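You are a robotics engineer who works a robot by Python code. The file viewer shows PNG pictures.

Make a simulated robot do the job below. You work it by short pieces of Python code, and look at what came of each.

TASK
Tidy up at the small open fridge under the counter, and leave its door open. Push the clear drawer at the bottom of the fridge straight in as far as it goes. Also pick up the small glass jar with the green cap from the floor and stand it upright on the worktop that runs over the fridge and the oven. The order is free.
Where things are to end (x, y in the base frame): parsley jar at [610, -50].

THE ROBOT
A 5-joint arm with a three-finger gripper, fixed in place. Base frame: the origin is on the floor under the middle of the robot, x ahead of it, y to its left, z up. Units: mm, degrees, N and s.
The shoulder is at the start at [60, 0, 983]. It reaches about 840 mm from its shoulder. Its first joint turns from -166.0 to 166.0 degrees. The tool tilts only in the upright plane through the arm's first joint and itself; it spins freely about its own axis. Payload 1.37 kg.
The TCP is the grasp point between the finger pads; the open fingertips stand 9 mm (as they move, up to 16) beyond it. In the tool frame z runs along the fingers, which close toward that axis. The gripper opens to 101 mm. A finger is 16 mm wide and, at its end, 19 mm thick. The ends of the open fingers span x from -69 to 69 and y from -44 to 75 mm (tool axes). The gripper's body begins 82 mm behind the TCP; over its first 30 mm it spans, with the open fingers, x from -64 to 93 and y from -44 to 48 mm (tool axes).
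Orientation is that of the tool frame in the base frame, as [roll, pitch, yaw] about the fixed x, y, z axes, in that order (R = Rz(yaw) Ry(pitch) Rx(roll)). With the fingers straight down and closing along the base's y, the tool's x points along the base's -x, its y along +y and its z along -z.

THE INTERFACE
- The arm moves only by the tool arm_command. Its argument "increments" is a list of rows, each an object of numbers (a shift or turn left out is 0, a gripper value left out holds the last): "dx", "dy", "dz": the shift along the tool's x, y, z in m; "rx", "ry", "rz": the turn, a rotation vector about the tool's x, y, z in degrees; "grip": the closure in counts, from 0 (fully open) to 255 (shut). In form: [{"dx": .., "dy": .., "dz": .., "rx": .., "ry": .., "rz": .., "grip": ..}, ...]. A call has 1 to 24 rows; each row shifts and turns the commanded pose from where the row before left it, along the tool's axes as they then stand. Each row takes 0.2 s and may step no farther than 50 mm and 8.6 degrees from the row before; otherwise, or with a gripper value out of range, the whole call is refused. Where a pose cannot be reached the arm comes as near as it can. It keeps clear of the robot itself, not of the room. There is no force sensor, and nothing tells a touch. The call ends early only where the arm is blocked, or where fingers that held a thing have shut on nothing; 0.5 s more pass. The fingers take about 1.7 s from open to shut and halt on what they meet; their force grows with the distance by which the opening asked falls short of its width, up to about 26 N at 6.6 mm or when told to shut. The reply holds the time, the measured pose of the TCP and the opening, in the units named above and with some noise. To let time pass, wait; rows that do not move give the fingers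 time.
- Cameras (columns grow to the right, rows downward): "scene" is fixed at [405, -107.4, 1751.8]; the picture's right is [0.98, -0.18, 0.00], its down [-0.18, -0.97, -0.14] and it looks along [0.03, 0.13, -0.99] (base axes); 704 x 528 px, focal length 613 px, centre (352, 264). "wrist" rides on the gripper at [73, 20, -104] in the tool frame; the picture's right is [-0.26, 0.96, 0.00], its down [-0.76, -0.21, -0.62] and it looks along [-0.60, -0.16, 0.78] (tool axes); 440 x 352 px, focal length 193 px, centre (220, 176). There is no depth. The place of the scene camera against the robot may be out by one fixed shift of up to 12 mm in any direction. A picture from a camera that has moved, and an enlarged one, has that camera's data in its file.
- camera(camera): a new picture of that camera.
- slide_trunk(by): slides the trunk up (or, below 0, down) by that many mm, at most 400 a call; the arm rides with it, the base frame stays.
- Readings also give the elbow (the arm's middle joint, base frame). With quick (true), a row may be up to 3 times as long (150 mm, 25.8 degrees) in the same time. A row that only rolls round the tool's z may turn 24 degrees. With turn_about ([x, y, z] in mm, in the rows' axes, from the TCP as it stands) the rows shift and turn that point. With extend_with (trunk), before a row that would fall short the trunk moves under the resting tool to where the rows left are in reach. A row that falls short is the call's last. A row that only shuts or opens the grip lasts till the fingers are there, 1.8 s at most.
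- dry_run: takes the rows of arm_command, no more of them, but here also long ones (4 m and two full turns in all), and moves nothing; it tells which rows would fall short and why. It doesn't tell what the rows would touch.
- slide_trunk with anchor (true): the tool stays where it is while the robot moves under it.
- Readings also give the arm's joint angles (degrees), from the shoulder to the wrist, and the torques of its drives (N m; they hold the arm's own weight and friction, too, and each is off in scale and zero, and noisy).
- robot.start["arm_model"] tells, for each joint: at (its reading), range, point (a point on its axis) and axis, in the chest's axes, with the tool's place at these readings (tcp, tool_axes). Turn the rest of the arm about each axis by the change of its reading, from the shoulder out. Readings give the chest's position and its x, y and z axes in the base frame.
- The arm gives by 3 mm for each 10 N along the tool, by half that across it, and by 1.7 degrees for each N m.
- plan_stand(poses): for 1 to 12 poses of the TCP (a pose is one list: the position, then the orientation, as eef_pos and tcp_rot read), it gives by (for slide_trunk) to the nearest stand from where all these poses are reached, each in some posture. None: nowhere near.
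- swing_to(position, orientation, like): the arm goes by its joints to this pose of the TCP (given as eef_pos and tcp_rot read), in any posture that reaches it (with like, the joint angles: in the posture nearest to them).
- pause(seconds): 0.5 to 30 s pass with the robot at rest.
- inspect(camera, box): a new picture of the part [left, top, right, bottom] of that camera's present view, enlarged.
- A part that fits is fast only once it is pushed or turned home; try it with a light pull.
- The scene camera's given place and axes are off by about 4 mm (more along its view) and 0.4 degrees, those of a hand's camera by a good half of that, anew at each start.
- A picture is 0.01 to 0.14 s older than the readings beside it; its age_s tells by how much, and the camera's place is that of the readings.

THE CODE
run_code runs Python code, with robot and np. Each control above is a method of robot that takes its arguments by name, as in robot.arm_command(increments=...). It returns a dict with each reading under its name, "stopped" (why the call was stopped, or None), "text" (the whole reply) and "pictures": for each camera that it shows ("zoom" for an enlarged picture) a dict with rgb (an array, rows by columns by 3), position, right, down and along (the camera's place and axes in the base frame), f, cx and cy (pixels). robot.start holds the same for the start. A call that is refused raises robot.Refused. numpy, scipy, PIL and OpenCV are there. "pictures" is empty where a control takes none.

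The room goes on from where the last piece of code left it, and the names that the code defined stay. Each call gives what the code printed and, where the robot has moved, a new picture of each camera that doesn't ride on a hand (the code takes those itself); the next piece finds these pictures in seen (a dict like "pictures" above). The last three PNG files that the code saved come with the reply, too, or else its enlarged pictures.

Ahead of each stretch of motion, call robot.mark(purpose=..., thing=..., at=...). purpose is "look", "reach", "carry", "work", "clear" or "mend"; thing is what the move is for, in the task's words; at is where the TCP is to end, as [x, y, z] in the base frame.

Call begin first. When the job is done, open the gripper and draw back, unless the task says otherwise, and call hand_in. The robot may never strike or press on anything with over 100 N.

Request:
begin()

```text
The code runs in /workdir/runs/start0.
time_s: 0.0
eef_pos: [439.1, 193.9, 1164.1]
tcp_rot: [180.0, 0.0, -179.9]
gripper_width: 98.3
joint angles: [-26.9, 30.7, 0.0, 34.1, 0.0, 115.2, 26.9]
joint torques: [-0.41, -12.85, -0.36, -5.26, 0.12, -0.08, 0.23]
elbow: [240.4, 92.5, 1256.2]
trunk travel left (down, up): [-382.0, 208.0]
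chest position: [0.0, 1.4, 983.5]
chest axes: [[1.0, -0.0002, 0.0001], [0.0002, 1.0, -0.0012], [-0.0001, 0.0012, 1.0]]
at 0 s; pictures: scene
```

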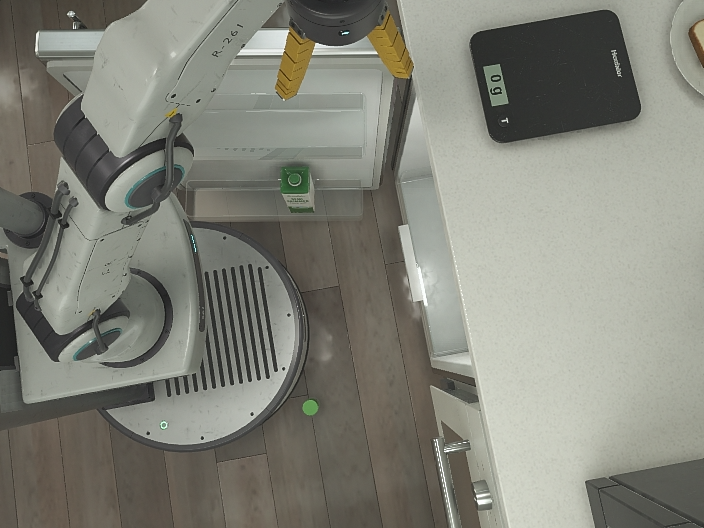

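```python
import json
for k,v in robot.start.items():
    if k!='pictures': print(k, v)
for k,v in robot.start['pictures'].items():
    print(k, {a:b for a,b in v.items() if a!='rgb'})
from PIL import Image
r=robot.camera(camera='wrist')
w=r['pictures']['wrist']
print({a:b for a,b in w.items() if a!='rgb'})
Image.fromarray(w['rgb']).resize((880,704),Image.LANCZOS).save('w.png')
z=robot.inspect(camera='scene',box=[250,360,370,450])['pictures']['zoom']
print({a:b for a,b in z.items() if a!='rgb'})
Image.fromarray(z['rgb']).save('z1.png')
z2=robot.inspect(camera='scene',box=[280,150,600,420])['pictures']['zoom']
print({a:b for a,b in z2.items() if a!='rgb'})
Image.fromarray(z2['rgb']).save('z2.png')
```

```text
stopped None
text time_s: 0.0
eef_pos: [439.1, 193.9, 1164.1]
tcp_rot: [180.0, 0.0, -179.9]
gripper_width: 98.3
joint angles: [-26.9, 30.7, 0.0, 34.1, 0.0, 115.2, 26.9]
joint torques: [-0.41, -12.85, -0.36, -5.26, 0.12, -0.08, 0.23]
elbow: [240.4, 92.5, 1256.2]
trunk travel left (down, up): [-382.0, 208.0]
chest position: [0.0, 1.4, 983.5]
chest axes: [[1.0, -0.0002, 0.0001], [0.0002, 1.0, -0.0012], [-0.0001, 0.0012, 1.0]]
time_s 0.0
eef_pos [439.1, 193.9, 1164.1]
tcp_rot [180.0, 0.0, -179.9]
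gripper_width 98.3
joint angles [-26.9, 30.7, 0.0, 34.1, 0.0, 115.2, 26.9]
joint torques [-0.41, -12.85, -0.36, -5.26, 0.12, -0.08, 0.23]
elbow [240.4, 92.5, 1256.2]
trunk travel left (down, up) [-382.0, 208.0]
chest position [0.0, 1.4, 983.5]
chest axes [[1.0, -0.0002, 0.0001], [0.0002, 1.0, -0.0012], [-0.0001, 0.0012, 1.0]]
arm_model {'at': [-26.88, 30.67, 0.0, 34.09, 0.0, 115.15, 26.9], 'range': [[-164.0, 164.0], [-84.0, 118.0], [0.0, 0.0], [2.0, 147.0], [0.0, 0.0], [-115.0, 115.0], [-172.0, 172.0]], 'point': [[60.1, -1.0, -156.3], [60.1, -1.2, 0.1], [106.2, 22.1, 87.3], [240.6, 90.0, 272.8], [295.3, 117.6, 340.4], [439.7, 190.8, 416.8], [439.8, 190.9, 346.8]], 'axis': [[-0.0001, 0.0012, -1.0], [-0.4522, 0.8919, 0.0011], [0.0, 0.0, 0.0], [-0.4522, 0.8919, 0.0011], [0.0, 0.0, 0.0], [-0.4522, 0.8919, 0.0011], [0.0013, 0.0019, -1.0]], 'slides': [False, False, False, False, False, False, False], 'tcp': [440.0, 191.2, 181.9], 'tool_axes': [[-1.0, 0.0002, -0.0013], [0.0002, 1.0, 0.0019], [0.0013, 0.0019, -1.0]]}
scene {'position': array([ 405. , -107.4, 1751.8]), 'right': array([ 0.9829, -0.184 ,  0.    ]), 'down': array([-0.1823, -0.9737, -0.1368]), 'along': array([ 0.0252,  0.1345, -0.9906]), 'f': 612.6, 'cx': 352.0, 'cy': 264.0, 'age_s': 0.051}
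wrist {'position': array([ 365.9,  213.3, 1269.1]), 'right': array([ 2.657e-01,  9.641e-01, -7.000e-04]), 'down': array([ 0.7555, -0.2078,  0.6212]), 'along': array([ 0.5988, -0.1657, -0.7836]), 'f': 192.9, 'cx': 220.0, 'cy': 176.0, 'age_s': 0.019}
{'position': array([ 365.9,  213.3, 1269.1]), 'right': array([ 2.657e-01,  9.641e-01, -7.000e-04]), 'down': array([ 0.7555, -0.2078,  0.6212]), 'along': array([ 0.5988, -0.1657, -0.7836]), 'f': 192.9, 'cx': 220.0, 'cy': 176.0, 'age_s': 0.019}
{'position': array([ 405. , -107.4, 1751.8]), 'right': array([ 0.9829, -0.184 ,  0.    ]), 'down': array([-0.1823, -0.9737, -0.1368]), 'along': array([ 0.0252,  0.1345, -0.9906]), 'f': 3593.7, 'cx': 598.4, 'cy': -563.2, 'age_s': 0.051}
{'position': array([ 405. , -107.4, 1751.8]), 'right': array([ 0.9829, -0.184 ,  0.    ]), 'down': array([-0.1823, -0.9737, -0.1368]), 'along': array([ 0.0252,  0.1345, -0.9906]), 'f': 1197.9, 'cx': 179.9, 'cy': 222.9, 'age_s': 0.051}
at 0 s; pictures: w.png, z1.png, z2.png
```

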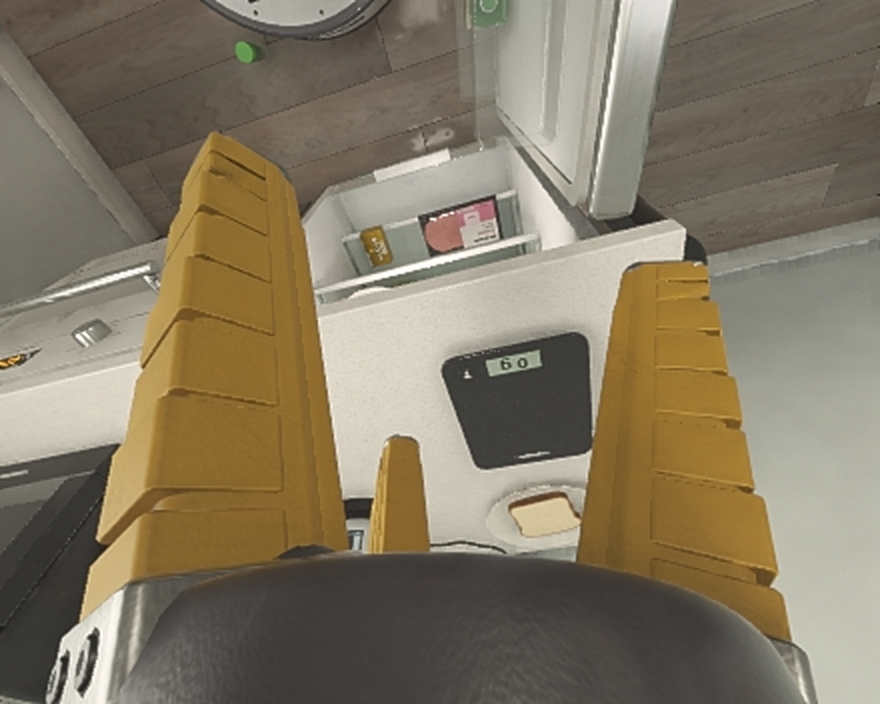

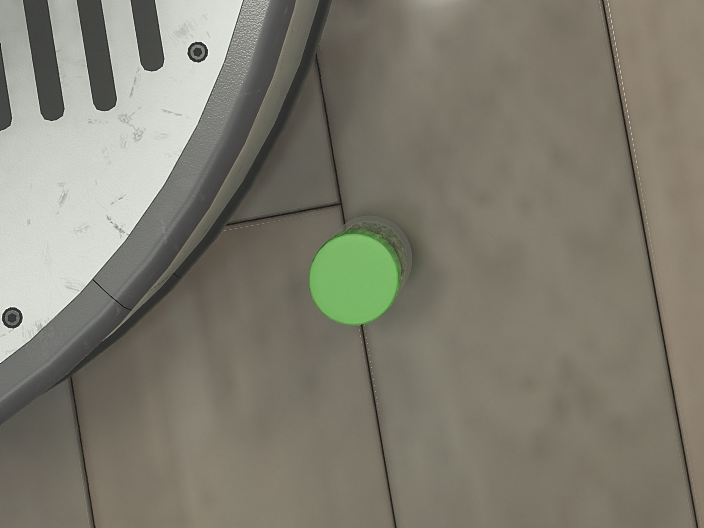

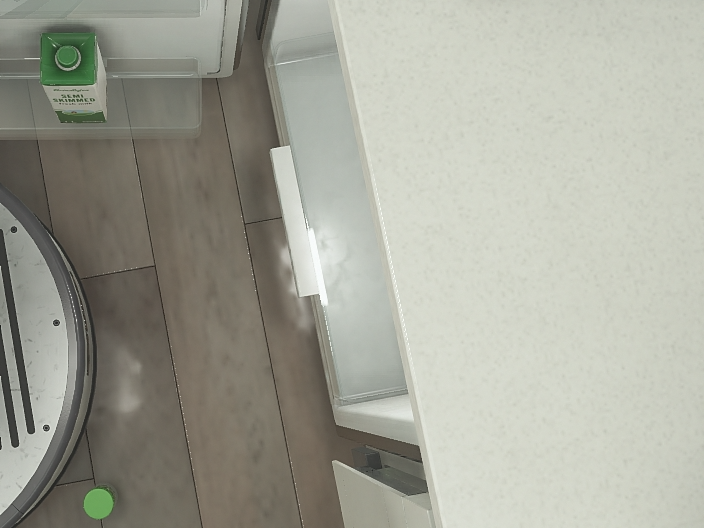

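```python
S0=robot.start['pictures']['scene']; W0=w
def ray(c,u,v):
    d=c['along']+c['right']*(u-c['cx'])/c['f']+c['down']*(v-c['cy'])/c['f']
    return np.array(c['position'],float), d/np.linalg.norm(d)
def atz(c,u,v,z):
    p,d=ray(c,u,v); return p+d*(z-p[2])/d[2]
def tri(*rs):
    A=np.zeros((3,3));b=np.zeros(3)
    for p,d in rs:
        M=np.eye(3)-np.outer(d,d);A+=M;b+=M@p
    x=np.linalg.solve(A,b)
    return x.round(1),[round(float(np.linalg.norm(np.cross(x-p,d))),1) for p,d in rs]
def proj(c,P):
    q=np.array(P,float)-c['position']
    return np.array([c['cx']+c['f']*(q@c['right'])/(q@c['along']),c['cy']+c['f']*(q@c['down'])/(q@c['along'])])
def zoom(cam,box,name):
    z=robot.inspect(camera=cam,box=box)['pictures']['zoom']
    Image.fromarray(z['rgb']).save(name); print(name,z['rgb'].shape,z['f'],z['cx'],z['cy']); return z
Z1=z;Z2=z2
WZ1=zoom('wrist',[140,50,300,178],'a.png')
WZ2=zoom('wrist',[94,2,154,50],'b.png')
SZ3=zoom('scene',[340,160,540,400],'c.png')
```

```text
a.png (352, 440, 3) 530.5 220.0 346.5
b.png (352, 440, 3) 1414.7 924.0 1276.0
c.png (528, 704, 3) 1347.6 158.4 228.8
at 0 s; pictures: a.png, b.png, c.png
```

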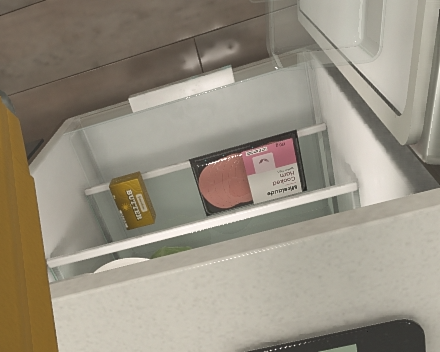

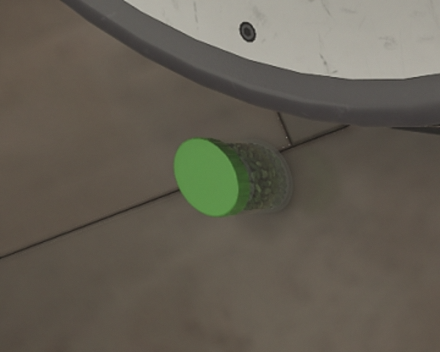

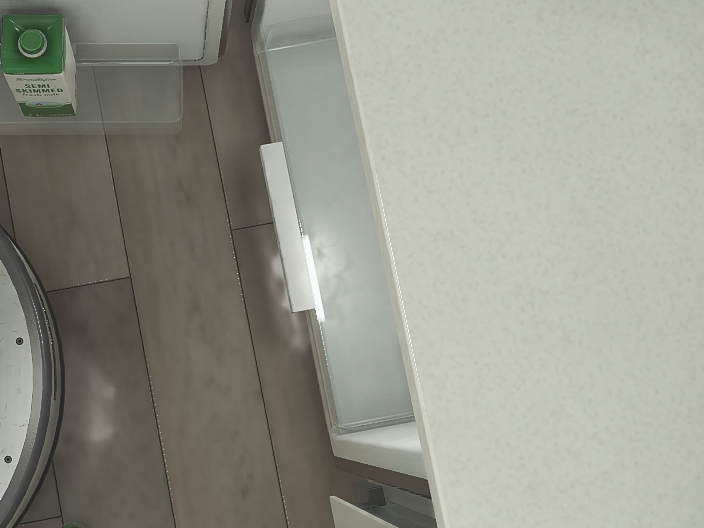

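```python
print('cap',tri(ray(Z1,354,279),ray(WZ2,206,177)))
print('floor junction',tri(ray(Z1,341,204),ray(WZ2,291,147)))
for a,b in [((260,146),(232,66)),((292,312),(128,96)),((282,142),(234,82)),((314,309),(133,112))]:
    print('handle',tri(ray(SZ3,*a),ray(WZ1,*b)))
print('floor j2',tri(ray(SZ3,232,230),ray(WZ1,194,37)))
# scale display
print('scale disp',tri(ray(S0,496,85),ray(W0,513/2,363/2)))
print('scale T',tri(ray(S0,503,122),ray(W0,467/2,375/2)))
print('milk cap',tri(ray(S0,294,180),ray(W0,487/2,3/2)))
for z_ in (850,900,920):
    print(z_,[atz(S0,*p,z_).round() for p in [(398,0),(440,200),(505,527)]],[atz(W0,*p,z_).round() for p in [(160,153),(342,112)]])
WZ3=zoom('wrist',[230,50,310,114],'a.png')
WZ4=zoom('wrist',[145,75,225,139],'b.png')
SZ4=zoom('scene',[0,0,440,330],'c.png')
for n in 'ab':
    Image.open(n+'.png').resize((880,704),Image.LANCZOS).save(n+'.png')
```

```text
cap (array([ 261.8, -237. ,  114.5]), [8.1, 8.1])
floor junction (array([ 253.6, -209.5,   15.6]), [8.2, 8.2])
handle (array([576.7, 181.7, 164.7]), [7.2, 7.2])
handle (array([571.6, -21.4, 184. ]), [8.4, 8.4])
handle (array([601.9, 179.1, 176.8]), [7.4, 7.4])
handle (array([599. , -22.6, 185.5]), [6.7, 6.7])
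floor j2 (array([537.6, 111.8, -21.7]), [8.5, 8.5])
scale disp (array([674.8, 219.9, 918.6]), [2.3, 2.3])
scale T (array([671.1, 163. , 926. ]), [0.9, 0.9])
milk cap (array([335.7, 311.5, 325.3]), [6.4, 6.4])
850 [array([577., 416., 850.]), array([576.,  86., 850.]), array([ 570., -391.,  850.])] [array([574.,  -2., 850.]), array([584., 430., 850.])]
900 [array([567., 387., 900.]), array([567.,  76., 900.]), array([ 561., -375.,  900.])] [array([549.,  24., 900.]), array([558., 405., 900.])]
920 [array([564., 375., 920.]), array([563.,  71., 920.]), array([ 558., -369.,  920.])] [array([539.,  34., 920.]), array([548., 394., 920.])]
a.png (352, 440, 3) 1061.0 -55.0 693.0
b.png (352, 440, 3) 1061.0 412.5 555.5
c.png (528, 704, 3) 980.1 563.2 422.4
at 0 s; pictures: c.png, a.png, b.png
```

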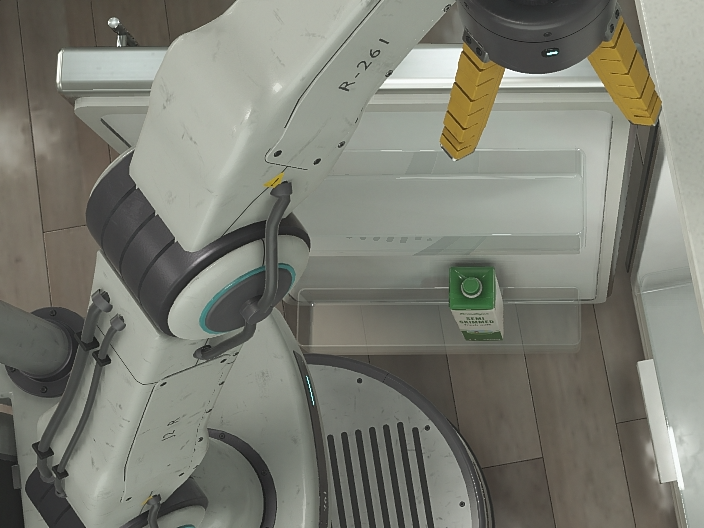

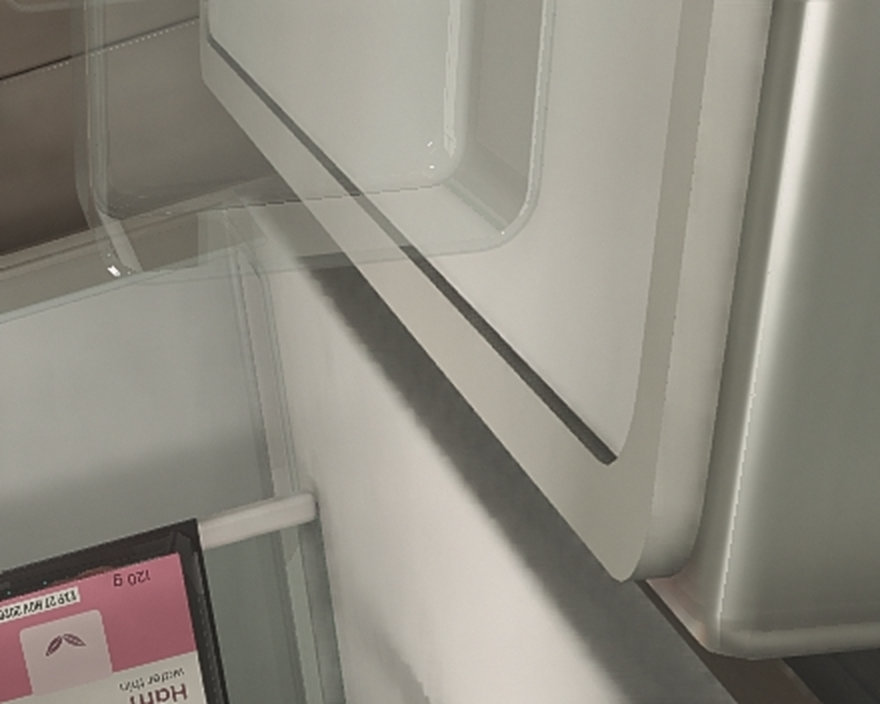

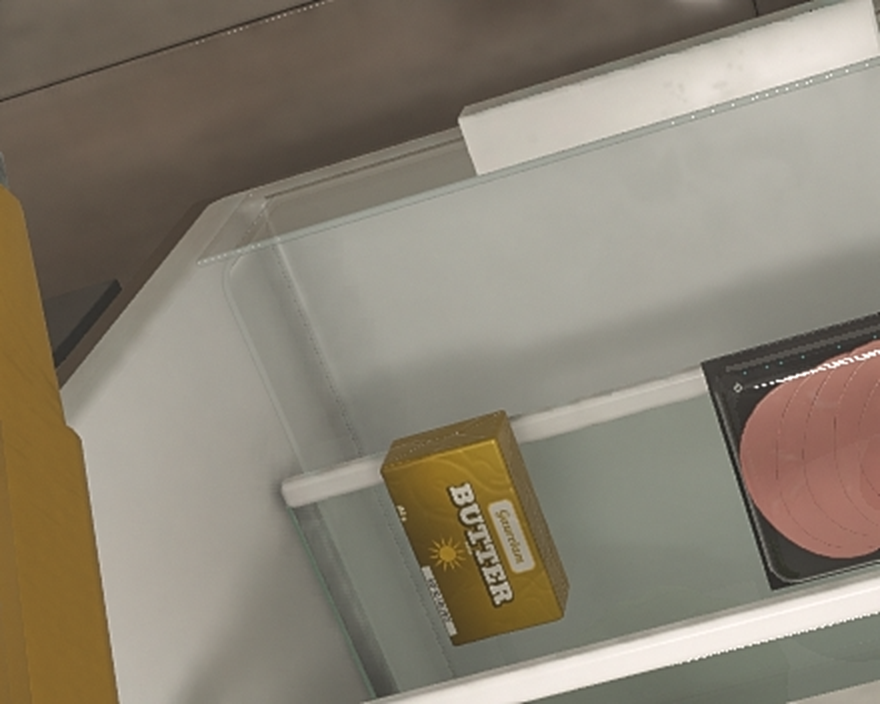

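```python
def aty(c,u,v,y):
    p,d=ray(c,u,v); return p+d*(y-p[1])/d[1]
def atx(c,u,v,x):
    p,d=ray(c,u,v); return p+d*(x-p[0])/d[0]
print('floor j1 scene',atz(Z1,341,204,0).round(),'wrist',atz(WZ2,291,147,0).round())
print('floor j2 scene',atz(SZ3,232,230,0).round(),'wrist',atz(WZ1,194,37,0).round())
for y in (-150,-165,-180):
    print('y',y,'low shelf',aty(WZ4,142,245,y).round(),'up shelf',aty(WZ1,48,263,y).round(),'drawer top corner',aty(WZ4,99,131,y).round(),'fridge corner',aty(WZ4,110,100,y).round())
for z_ in (200,250,300,450,500,550):
    print('z',z_,'low shelf',atz(WZ3,157,252,z_).round(),atz(WZ4,142,245,z_).round(),'up',atz(WZ1,357,187,z_).round(),atz(WZ1,48,263,z_).round())
for z_ in (800,850):
    print('door top',[atz(SZ4,*p,z_).round() for p in [(58,50),(58,92),(600,88),(600,45)]])
for z_ in (150,200,250):
    print('door low shelf',[atz(SZ4,*p,z_).round() for p in [(298,352),(580,352),(580,290)]])
for z_ in (450,550,650):
    print('door up shelf',[atz(SZ4,*p,z_).round() for p in [(585,254),(585,234),(585,178),(585,152)]])
for z_ in (0,100,150,200,250,300):
    P=np.array([atz(S0,*p,z_)[:2] for p in [(305,330),(288,392),(250,432),(190,451),(130,436),(240,232),(285,272)]])
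    A=np.c_[2*P,np.ones(len(P))];s=np.linalg.lstsq(A,(P**2).sum(1),rcond=None)[0]
    print(z_,s[:2].round(),np.sqrt(s[2]+s[0]**2+s[1]**2).round())
print('screw',tri(ray(Z1,198,52),ray(WZ2,247,32)),tri(ray(Z1,12,317),ray(WZ2,247,32)))
WZ5=zoom('wrist',[90,0,210,96],'a.png')
Image.open('a.png').resize((880,704),Image.LANCZOS).save('a.png')
SZ5=zoom('scene',[0,200,400,500],'b.png')
SZ6=zoom('scene',[380,300,704,528],'c.png')
print(proj(S0,[610,-50,900]))
```

```text
floor j1 scene [ 261. -211.    0.] wrist [ 244. -215.    0.]
floor j2 scene [544. 111.   0.] wrist [526. 112.   0.]
y -150 low shelf [ 687. -150.  269.] up shelf [ 687. -150.  551.] drawer top corner [ 581. -150.  249.] fridge corner [ 571. -150.  183.]
y -165 low shelf [ 700. -165.  228.] up shelf [ 700. -165.  521.] drawer top corner [ 590. -165.  207.] fridge corner [ 580. -165.  139.]
y -180 low shelf [ 714. -180.  187.] up shelf [ 713. -180.  491.] drawer top corner [ 599. -180.  165.] fridge corner [ 588. -180.   94.]
z 200 low shelf [713. 330. 200.] [ 709. -175.  200.] up [851. 374. 200.] [ 844. -327.  200.]
z 250 low shelf [696. 324. 250.] [ 693. -157.  250.] up [828. 366. 250.] [ 821. -302.  250.]
z 300 low shelf [680. 319. 300.] [ 677. -139.  300.] up [806. 359. 300.] [ 799. -277.  300.]
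z 450 low shelf [632. 302. 450.] [629. -84. 450.] up [737. 336. 450.] [ 732. -201.  450.]
z 500 low shelf [615. 297. 500.] [613. -66. 500.] up [715. 329. 500.] [ 710. -176.  500.]
z 550 low shelf [599. 292. 550.] [597. -48. 550.] up [692. 321. 550.] [ 687. -150.  550.]
door top [array([-13., 500., 800.]), array([-18., 455., 800.]), array([530., 356., 800.]), array([539., 403., 800.])]
door top [array([  9., 468., 850.]), array([  4., 425., 850.]), array([524., 332., 850.]), array([532., 376., 850.])]
door low shelf [array([ 33., 308., 150.]), array([495., 221., 150.]), array([515., 326., 150.])]
door low shelf [array([ 45., 295., 200.]), array([492., 211., 200.]), array([511., 312., 200.])]
door low shelf [array([ 56., 282., 250.]), array([489., 201., 250.]), array([508., 299., 250.])]
door up shelf [array([511., 293., 450.]), array([516., 321., 450.]), array([531., 401., 450.]), array([538., 438., 450.])]
door up shelf [array([502., 263., 550.]), array([507., 288., 550.]), array([521., 362., 550.]), array([528., 396., 550.])]
door up shelf [array([494., 232., 650.]), array([499., 255., 650.]), array([512., 323., 650.]), array([518., 354., 650.])]
0 [-38.  17.] 323.0
100 [-13.  10.] 304.0
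150 [-0.  6.] 295.0
200 [12.  3.] 286.0
250 [25. -1.] 276.0
300 [38. -4.] 267.0
screw (array([ 227.6, -123.9,  261.6]), [7.6, 7.6]) (array([ 133.6, -231.3,  -38.9]), [42.6, 42.6])
a.png (352, 440, 3) 707.3 476.7 645.3
b.png (528, 704, 3) 1078.1 619.5 112.6
c.png (528, 704, 3) 1331.0 -60.8 -45.6
[488.53357052 280.63603358]
at 0 s; pictures: a.png, b.png, c.png
```

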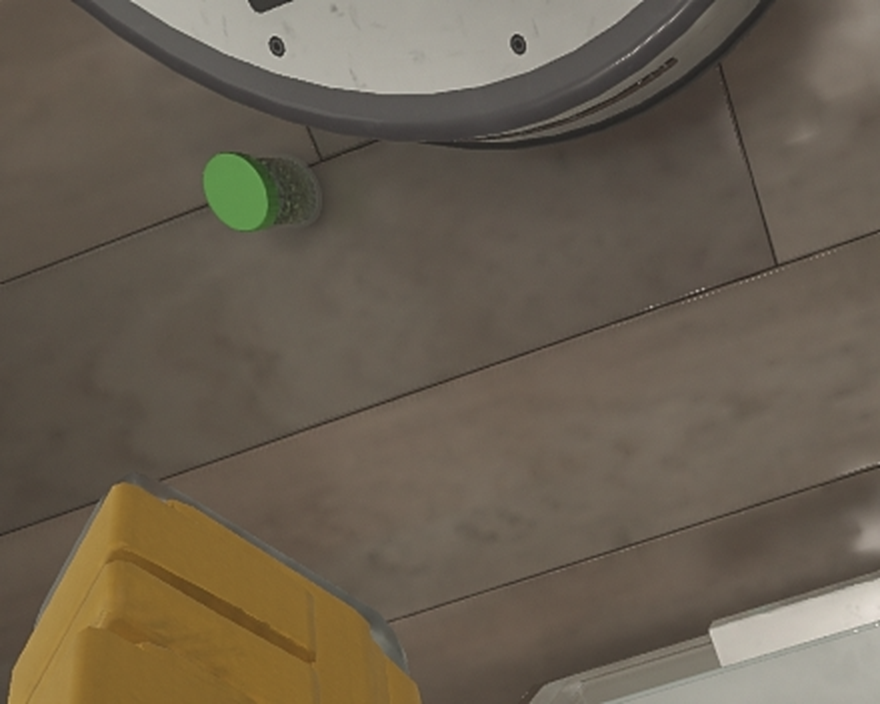

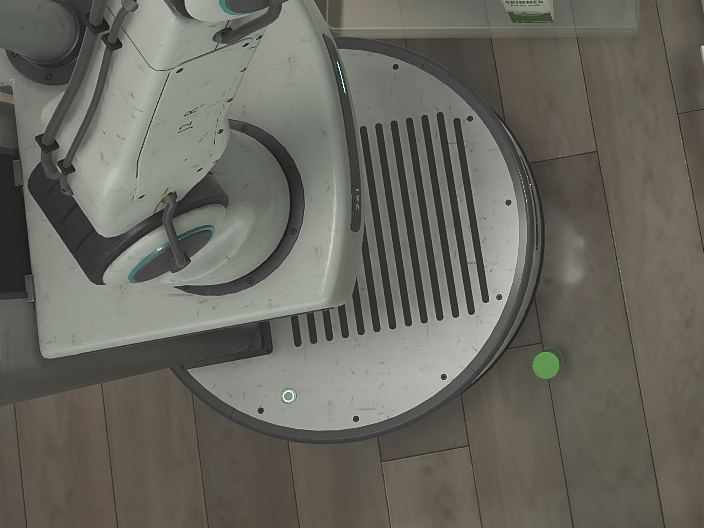

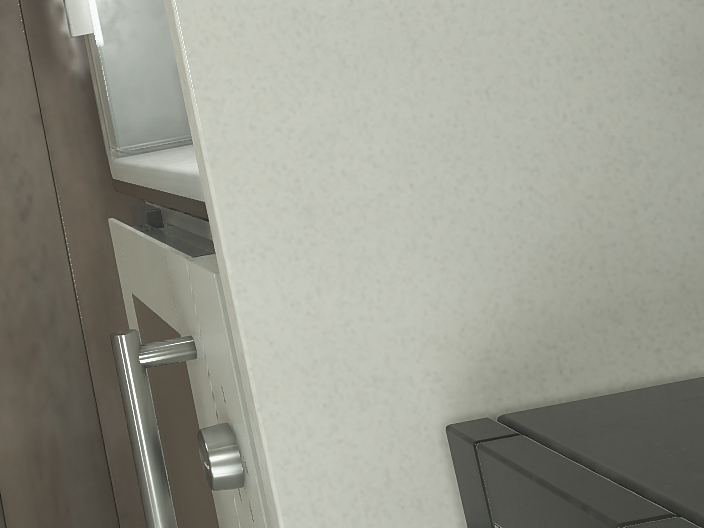

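```python
from scipy.spatial.transform import Rotation as Rot
from scipy.interpolate import PchipInterpolator
J1=np.array([60.1,0.4])
def Rof(q):
    x,y,z,t,s=q; a=np.arctan2(y-J1[1],x-J1[0]); t=np.radians(t); s=np.radians(s)
    er=np.array([np.cos(a),np.sin(a),0]);et=np.array([-np.sin(a),np.cos(a),0]);ez=np.array([0,0,1.])
    Z=np.sin(t)*er-np.cos(t)*ez; x0=np.cross(et,Z)
    return np.c_[np.cos(s)*x0+np.sin(s)*et,-np.sin(s)*x0+np.cos(s)*et,Z]
def pose6(q): return [float(v) for v in list(q[:3])+list(Rot.from_matrix(Rof(q)).as_euler('xyz',degrees=True))]
def path(q0,wps,step=45,rstep=7.5,ease=True):
    Q=np.array([q0]+list(wps),float)
    d=[max(np.linalg.norm(b[:3]-a[:3])/step,np.degrees(Rot.from_matrix(Rof(a).T@Rof(b)).magnitude())/rstep,1e-3) for a,b in zip(Q[:-1],Q[1:])]
    u=np.r_[0,np.cumsum(d)]; f=PchipInterpolator(u,Q); U=np.linspace(0,u[-1],400); D=f(U)
    c=np.r_[0,np.cumsum([max(np.linalg.norm(b[:3]-a[:3])/step,np.degrees(Rot.from_matrix(Rof(a).T@Rof(b)).magnitude())/rstep) for a,b in zip(D[:-1],D[1:])])]
    L=c[-1]
    if ease and L>1.2:
        n=int(np.ceil(L+1.1)); wt=np.ones(n); wt[0]=.5; wt[-1]=.4
    else:
        n=max(1,int(np.ceil(L-1e-6))); wt=np.ones(n)
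    return f(np.interp(np.cumsum(wt)/wt.sum()*L,c,U))
def rows_of(p0,R0,qs,grip=None):
    rows=[];p=np.array(p0,float);R=R0
    for i,q in enumerate(qs):
        R2=Rof(q); d=R.T@(q[:3]-p)/1000; rv=Rot.from_matrix(R.T@R2).as_rotvec(degrees=True)
        row=dict(zip(['dx','dy','dz','rx','ry','rz'],[float(v) for v in np.r_[d,rv]]))
        if grip is not None:
            g=grip(i,len(qs)) if callable(grip) else grip
            if g is not None: row['grip']=int(g)
        rows.append(row);p=q[:3].copy();R=R2
    return rows
class St: pass
st=St(); st.q=np.array([439.3,193.6,1164.4,0,26.9]); st.R=Rot.from_euler('xyz',robot.start['tcp_rot'],degrees=True).as_matrix()
def show(r):
    print({k:r.get(k) for k in ['stopped','time_s','eef_pos','tcp_rot','gripper_width','joint angles','joint torques','elbow','chest position']})
def go(wps,grip=None,dry=False,quiet=False,**kw):
    qs=path(st.q,wps,**kw); rows=rows_of(st.q[:3],st.R,qs,grip)
    if dry:
        print(len(rows),robot.dry_run(increments=rows)['text']); return
    r=robot.arm_command(increments=rows); st.q=qs[-1].copy(); st.R=Rof(st.q); st.r=r
    if not quiet: print(len(rows),'rows, aim',np.round(pose6(st.q),1)); print(r['text'])
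    return r
def wpic(name,r=None):
    c=(r or {}).get('pictures',{}).get('wrist') or robot.camera(camera='wrist')['pictures']['wrist']
    Image.fromarray(c['rgb']).resize((1320,1056),Image.LANCZOS).save(name); return c
go([[430,100,1020,7,28],[420,70,800,22,30]],dry=True)
for q in ([520,80,180,55,30],[700,80,150,55,30],[255,-237,75,0,82],[610,-50,1010,0,82]):
    print(q,robot.plan_stand(poses=[pose6(q)])['text'])
```

```text
10 every row is in reach
[520, 80, 180, 55, 30] by: -300.0
[700, 80, 150, 55, 30] by: None
[255, -237, 75, 0, 82] by: -300.0
[610, -50, 1010, 0, 82] by: 200.0
at 0 s; pictures: scene
```

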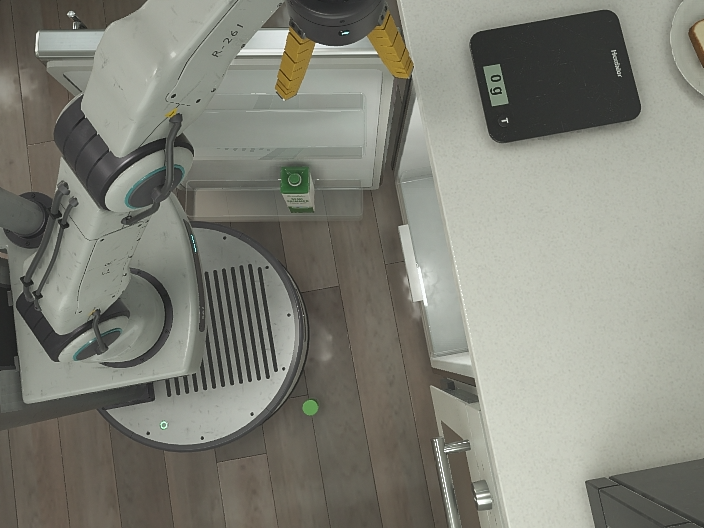

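```python
for q in ([660,80,170,55,30],[680,80,170,55,30],[690,80,170,55,30],[700,80,170,55,30],[720,80,170,55,30],[720,80,200,55,30],[255,-237,60,0,82],[255,-237,30,0,82],[255,-237,75,-5,82],[610,-50,980,0,82],[610,-50,940,0,82],[610,-50,900,0,82],[610,-50,860,0,82],[610,-50,1010,-3,82]):
    a=np.hypot(q[0]-60,q[1])-235*np.sin(np.radians(q[3])); zz=q[2]+235*np.cos(np.radians(q[3]))
    r=robot.plan_stand(poses=[pose6(q)]); by=r['by']
    print(q,r['text'],[ (b,round(float(np.hypot(a,zz-983.5-b)))) for b in ((-382,-300,-200) if q[2]<500 else (0,100,200))])
```

```text
[660, 80, 170, 55, 30] by: -300.0 [(-382, 508), (-300, 560), (-200, 632)]
[680, 80, 170, 55, 30] by: -300.0 [(-382, 525), (-300, 575), (-200, 645)]
[690, 80, 170, 55, 30] by: None [(-382, 533), (-300, 582), (-200, 652)]
[700, 80, 170, 55, 30] by: None [(-382, 541), (-300, 590), (-200, 659)]
[720, 80, 170, 55, 30] by: None [(-382, 558), (-300, 605), (-200, 673)]
[720, 80, 200, 55, 30] by: None [(-382, 542), (-300, 587), (-200, 651)]
[255, -237, 60, 0, 82] by: -300.0 [(-382, 434), (-300, 495), (-200, 577)]
[255, -237, 30, 0, 82] by: -300.0 [(-382, 455), (-300, 519), (-200, 603)]
[255, -237, 75, -5, 82] by: -300.0 [(-382, 439), (-300, 497), (-200, 576)]
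[610, -50, 980, 0, 82] by: 200.0 [(0, 599), (100, 568), (200, 553)]
[610, -50, 940, 0, 82] by: 200.0 [(0, 585), (100, 560), (200, 552)]
[610, -50, 900, 0, 82] by: 100.0 [(0, 573), (100, 555), (200, 554)]
[610, -50, 860, 0, 82] by: 100.0 [(0, 563), (100, 552), (200, 559)]
[610, -50, 1010, -3, 82] by: 200.0 [(0, 622), (100, 587), (200, 568)]
at 0 s; pictures: scene
```

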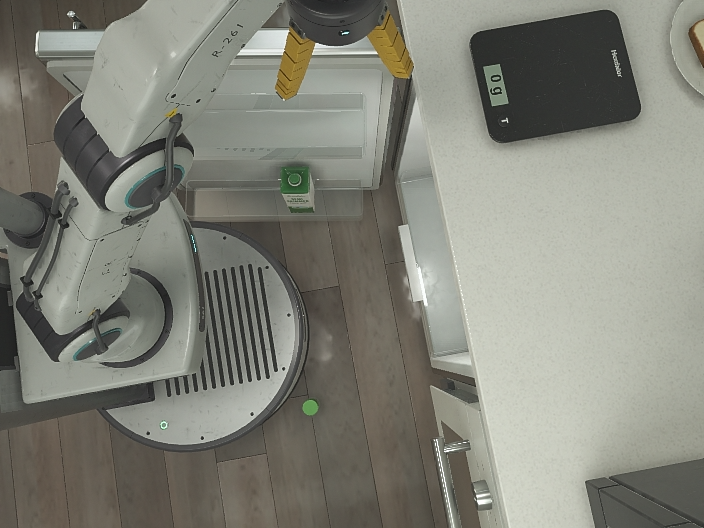

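```python
robot.mark(purpose='reach',thing='clear drawer',at=[520,80,180])
r=go([[430,100,1020,7,28],[420,70,800,22,30]])
W1=wpic('a.png',r)
print(r['pictures'].keys())
W1j=None
if r['stopped'] is None:
    print(proj(W1,[255,-237,100]))
    r=robot.slide_trunk(by=-350); print(r['text'])
    W2=wpic('b.png')
```

```text
10 rows, aim [420.   70.  800.  168.6  18.9 159. ]
time_s: 2.6
eef_pos: [420.8, 70.2, 800.8]
tcp_rot: [168.6, 18.8, 159.0]
gripper_width: 98.3
joint angles: [-10.9, 27.4, 0.0, 139.7, 0.0, -9.1, 30.0]
joint torques: [-0.91, -10.81, -0.37, -3.21, 0.07, -0.5, 0.18]
elbow: [243.6, 34.7, 1268.2]
joints allow a turn about the tool's z of: [140.0, -200.0]
trunk travel left (down, up): [-382.0, 208.0]
chest position: [-0.1, 1.0, 983.5]
chest axes: [[1.0, 0.0, 0.0002], [0.0, 1.0, -0.0009], [-0.0002, 0.0009, 1.0]]
dict_keys([])
[16.03000321 -6.64244571]
time_s: 7.5
eef_pos: [421.0, 70.0, 451.1]
tcp_rot: [168.6, 18.8, 159.0]
gripper_width: 98.3
joint angles: [-11.0, 27.2, 0.0, 139.7, 0.0, -8.9, 30.1]
joint torques: [-0.64, -11.41, -0.32, -2.65, 0.04, -0.49, 0.31]
elbow: [245.8, 36.5, 916.7]
trunk travel left (down, up): [-32.0, 558.0]
chest position: [1.0, 0.3, 633.0]
chest axes: [[1.0, 0.0, 0.0002], [0.0, 1.0, -0.0009], [-0.0002, 0.0009, 1.0]]
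at 8 s; pictures: scene, a.png, b.png
```

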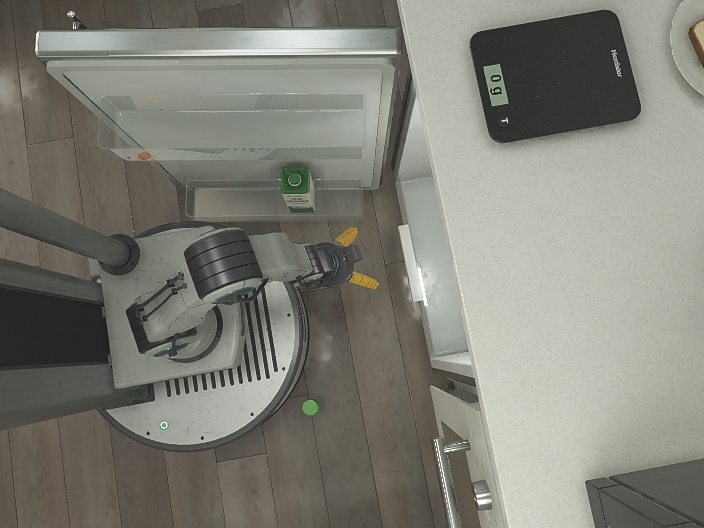

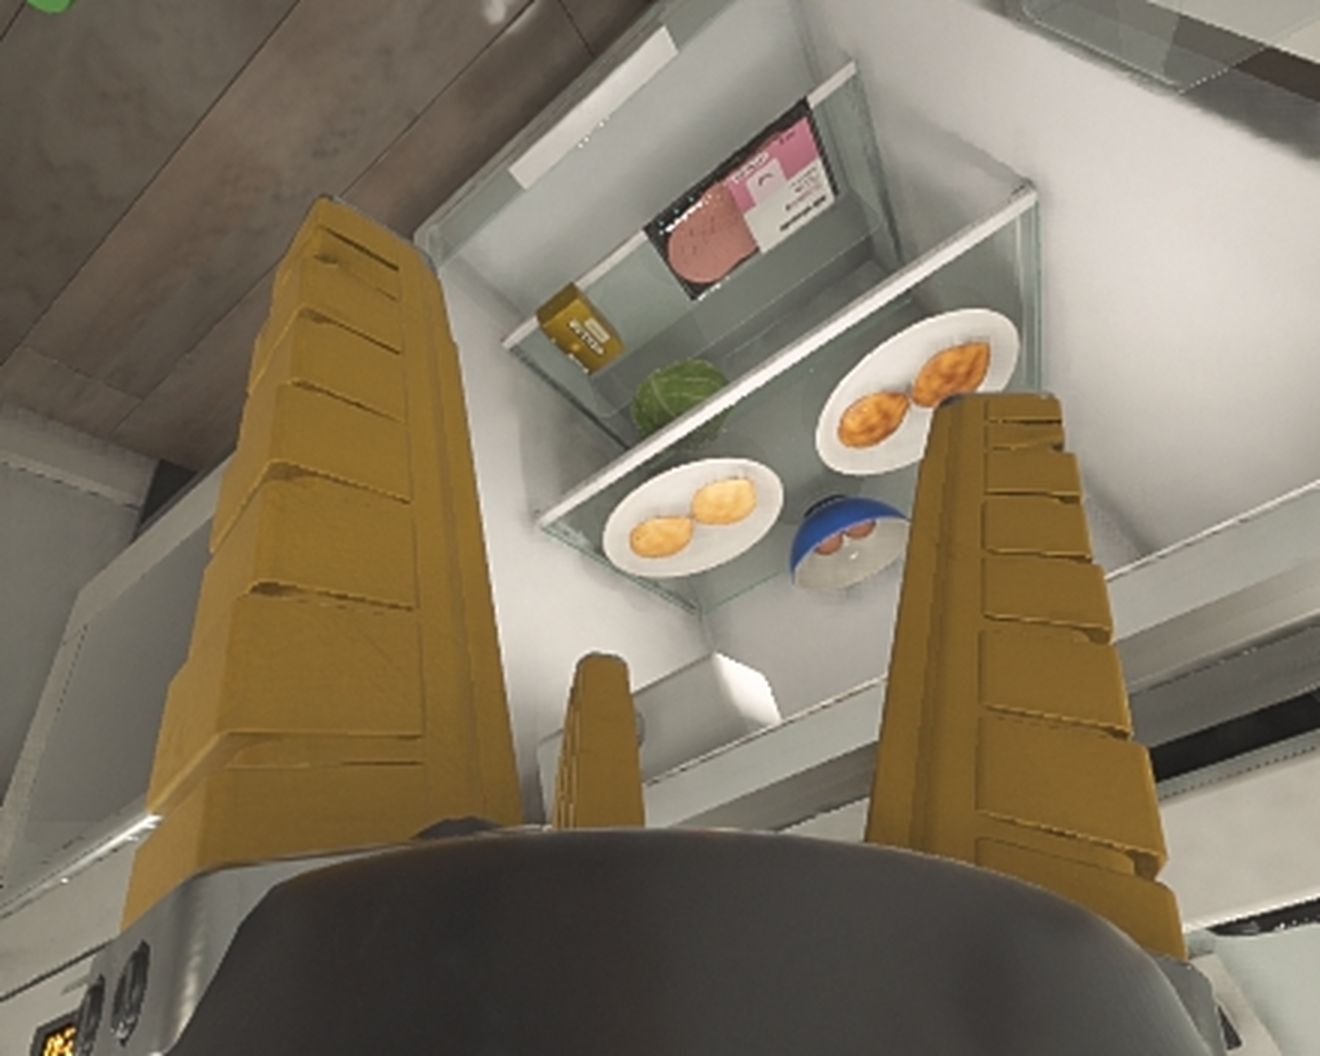

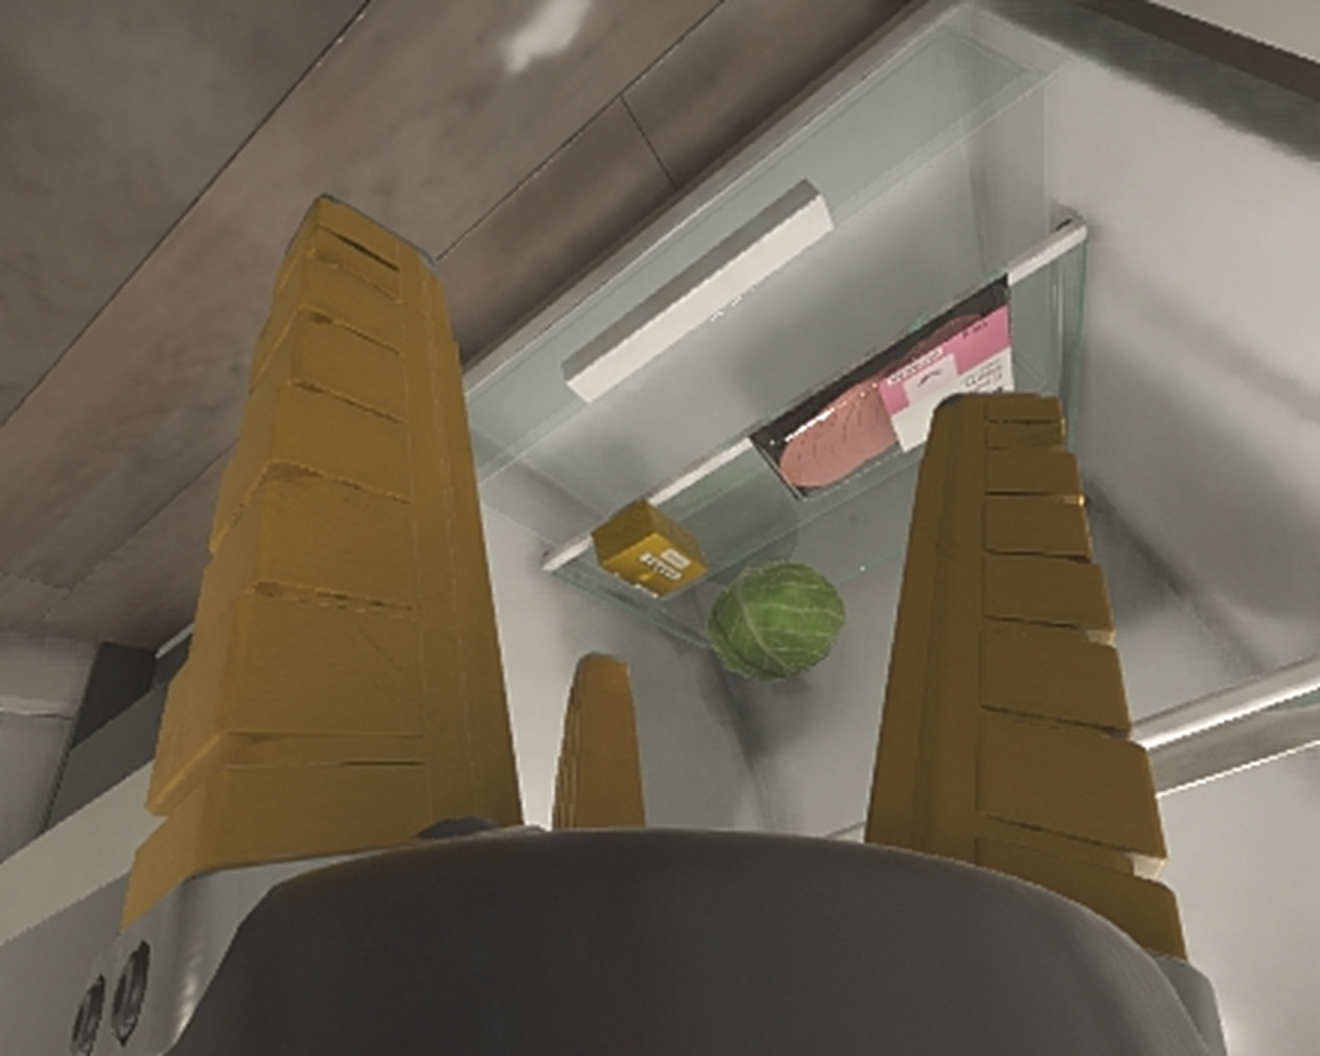

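```python
def r3(c,u,v): return ray(c,u/3,v/3)
def r2(c,u,v): return ray(c,u/2,v/2)
print('handle top front -y',tri(r3(W1,510,171),r3(W2,566,381),r2(WZ4,458,120)))
print('handle top front +y',tri(r3(W1,663,27),r3(W2,821,194),ray(WZ1,232,69)))
print('handle top back -y',tri(r3(W1,525,189),r3(W2,587,403),r2(WZ4,478,174)))
print('handle top back +y',tri(r3(W1,677,52),r3(W2,833,225),ray(WZ1,234,82)))
print('low shelf -y',tri(r3(W1,503,345),r3(W2,543,567),r2(WZ4,284,490)))
print('low shelf +y',tri(r3(W1,854,66),r3(W2,1084,228),r2(WZ3,315,505)))
print('up shelf -y',tri(r3(W1,538,522),ray(WZ1,48,263)))
print('up shelf +y',tri(r3(W1,1034,194),ray(WZ1,357,187)))
print('butter top front +y',tri(r3(W1,577,296),r3(W2,652,532),r2(WZ4,497,437)))
print('butter bot front +y',tri(r3(W1,572,282),r3(W2,643,498),r2(WZ4,503,410)))
print('ham front -y',tri(r3(W1,643,229),r3(W2,750,437),r2(WZ4,702,363)))
print('floor j2',tri(r3(W2,622,96),ray(WZ1,194,37)), atz(W2,622/3,32,0))
WZ6=zoom('wrist',[170,45,300,149],'a.png')
WZ7=zoom('wrist',[260,0,390,104],'b.png')
for n in 'ab':
    Image.open(n+'.png').resize((1320,1056),Image.LANCZOS).save(n+'.png')
SZ7=zoom('scene',[300,210,440,315],'c.png')
```

```text
handle top front -y (array([566.5, -22.3, 194.7]), [0.8, 0.6, 0.4])
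handle top front +y (array([567.5, 178.7, 194.3]), [3.2, 2.0, 1.7])
handle top back -y (array([589.5, -21.7, 198.9]), [1.4, 0.5, 1.1])
handle top back +y (array([588.9, 178.2, 199.3]), [1.4, 1.8, 1.3])
low shelf -y (array([ 703.1, -169.4,  217. ]), [1.2, 0.4, 0.8])
low shelf +y (array([707.5, 327.9, 213.7]), [2.7, 2.2, 1.2])
up shelf -y (array([ 705.1, -169.8,  510.2]), [0.6, 0.6])
up shelf +y (array([712. , 329.2, 504.2]), [1.4, 1.4])
butter top front +y (array([692.4, -45.3, 255.7]), [2.2, 1.7, 2.5])
butter bot front +y (array([694. , -46.1, 218.5]), [1.3, 0.6, 0.8])
ham front -y (array([696.6,  58.6, 222.1]), [1.7, 1.6, 0.5])
floor j2 (array([525.9, 112.1,   4.8]), [0.0, 0.0]) [527.75824413 112.1618047    0.        ]
a.png (352, 440, 3) 652.9 169.2 443.4
b.png (352, 440, 3) 652.9 -135.4 595.7
c.png (528, 704, 3) 3080.3 261.5 271.5
at 8 s; pictures: a.png, b.png, c.png
```

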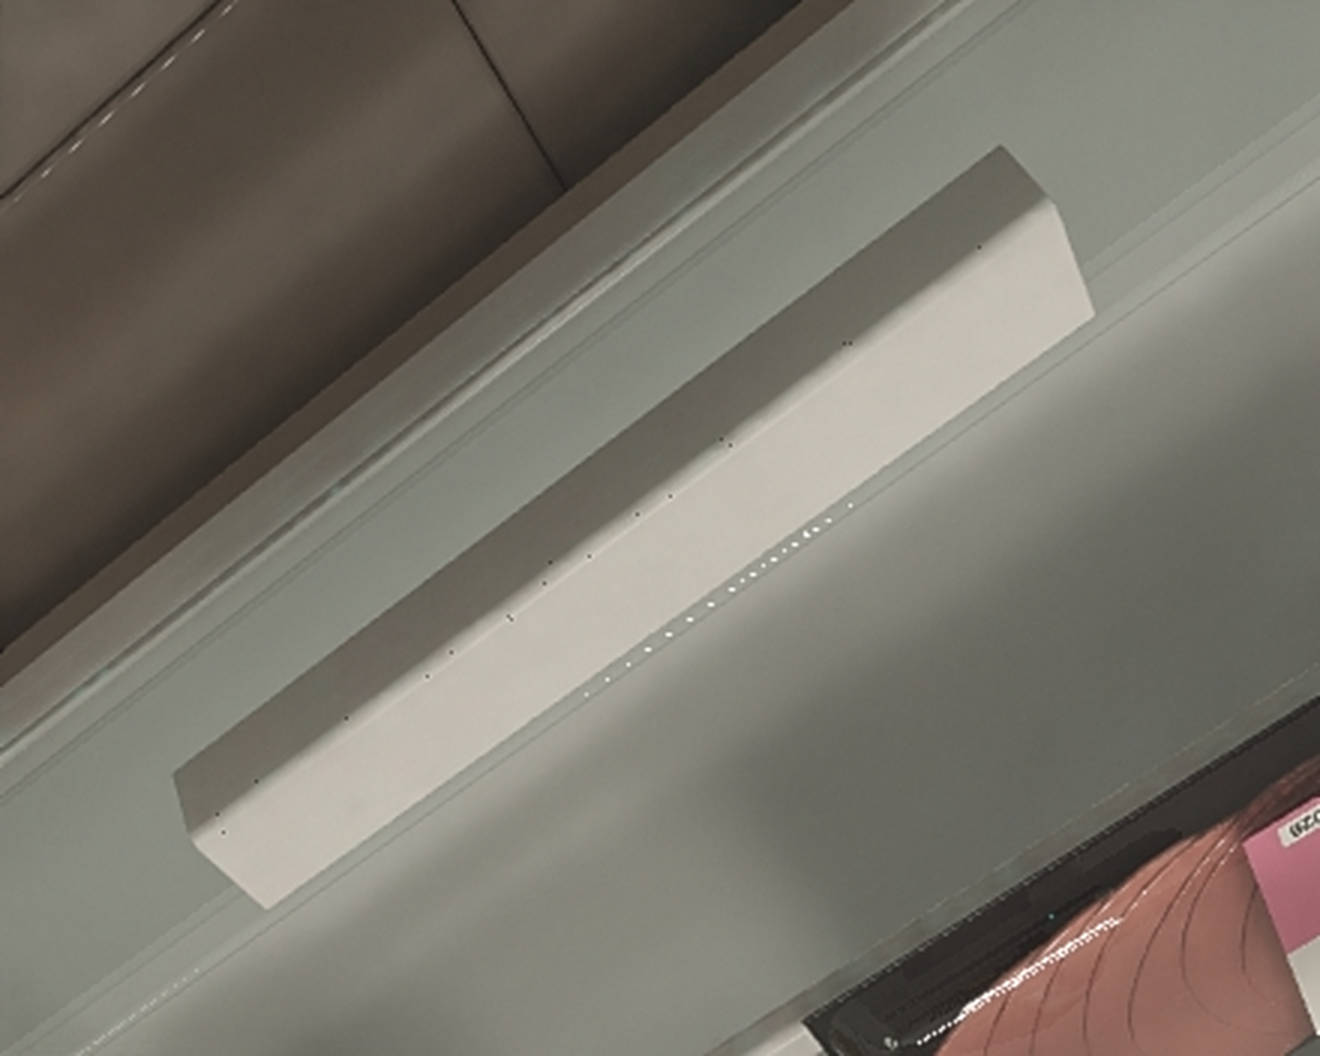

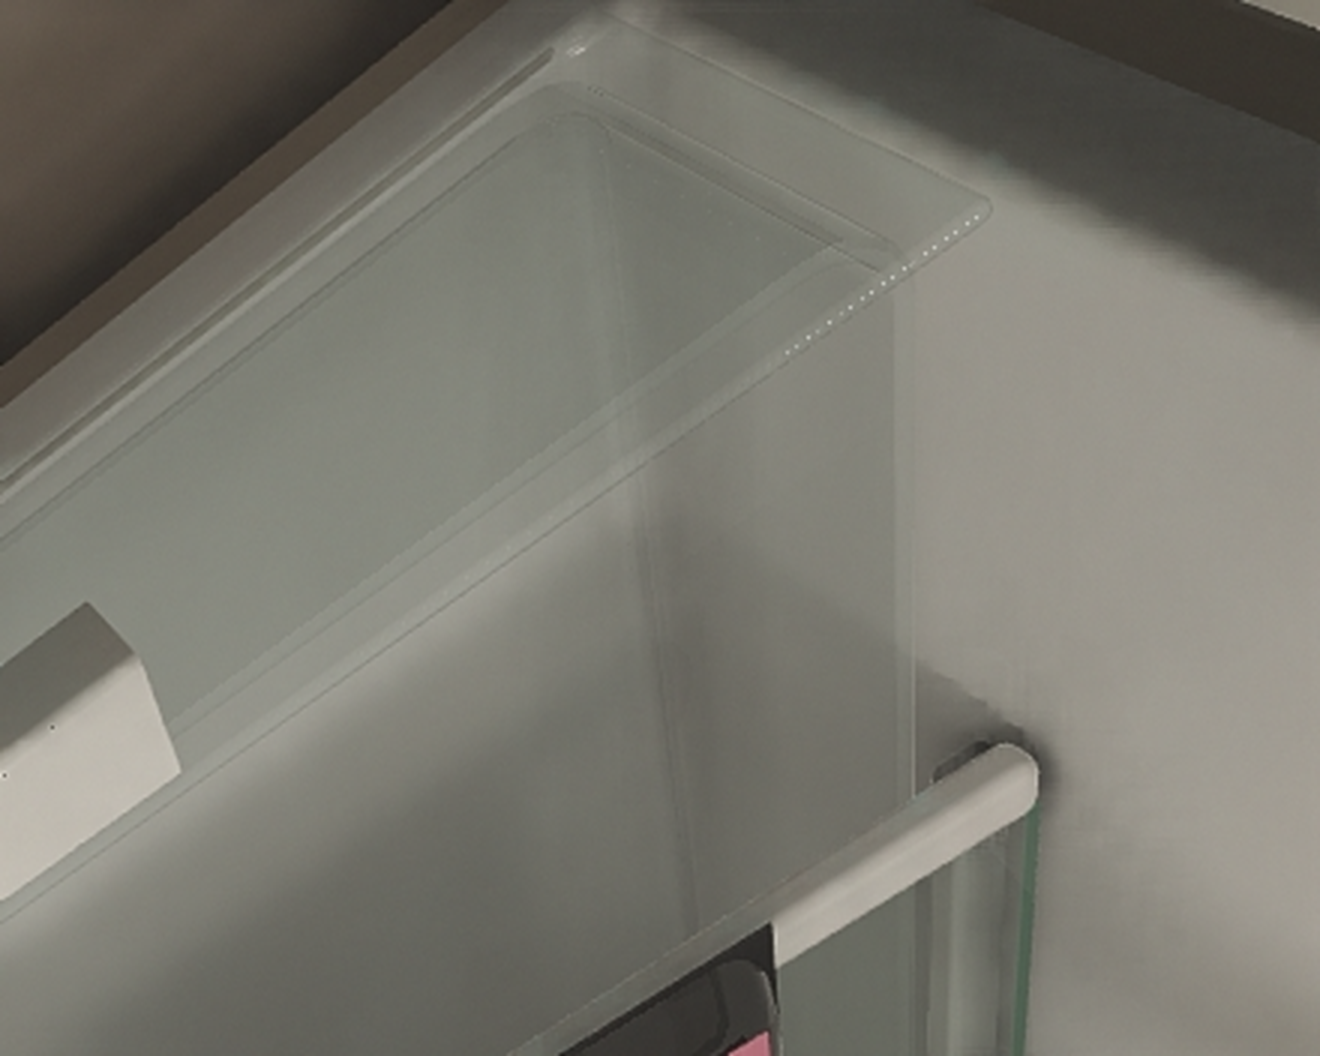

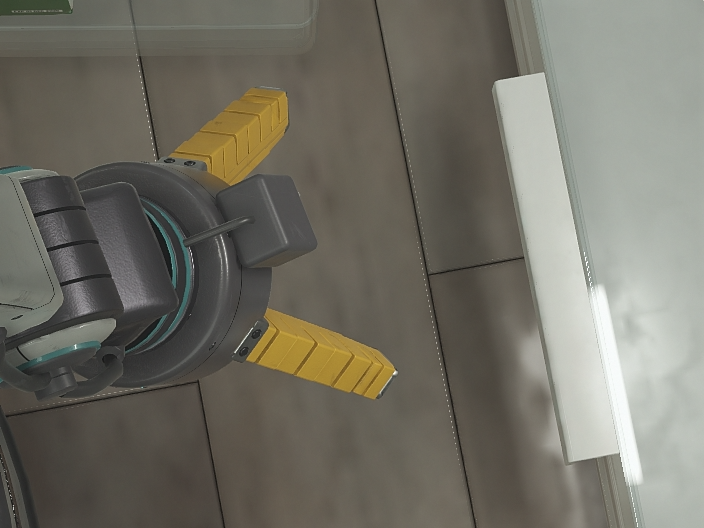

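```python
for p in [(173,775),(192,838),(1000,145),(1056,202)]: print(atx(WZ6,p[0]/3,p[1]/3,567).round(1))
print('panel top',atx(WZ7,990/3,205/3,590).round(1),'bottom',atx(WZ7,595/3,12/3,590).round(1))
st.q=np.array([420.8,70.1,451,22,30]); st.R=Rof(st.q)
wp=[[470,75,290,40,30],[525,78,182,52,30]]
go(wp,dry=True)
robot.mark(purpose='reach',thing='clear drawer',at=[525,78,182])
if 'every row' in robot.dry_run(increments=rows_of(st.q[:3],st.R,path(st.q,wp+[[680,78,182,52,30]],step=40)))['text']:
    r=go(wp,grip=255,step=40)
    W3=wpic('a.png')
    SZ8=zoom('scene',[340,220,460,310],'c.png')
```

```text
[567.  -22.1 174.4]
[567.  -21.7 196.1]
[567.  180.  173.4]
[567.  180.4 197.2]
panel top [590.  325.2 203.3] bottom [590.  324.9  86.2]
8 every row is in reach
9 rows, aim [525.   78.  182.  147.4  43.  146.3]
time_s: 9.7
eef_pos: [525.5, 78.6, 180.1]
tcp_rot: [147.3, 43.2, 146.3]
gripper_width: 0.0
joint angles: [-9.6, 92.0, 0.0, 106.4, 0.0, -70.5, 30.0]
joint torques: [-0.28, -15.32, -1.12, -0.86, 0.11, -1.06, 0.24]
elbow: [393.4, 57.1, 584.0]
joints allow a turn about the tool's z of: [140.0, -200.0]
trunk travel left (down, up): [-32.0, 558.0]
chest position: [1.2, 0.4, 633.0]
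chest axes: [[1.0, 0.0, -0.0002], [0.0, 1.0, -0.0009], [0.0002, 0.0009, 1.0]]
c.png (528, 704, 3) 3593.7 70.4 258.1
at 10 s; pictures: scene, a.png, c.png
```

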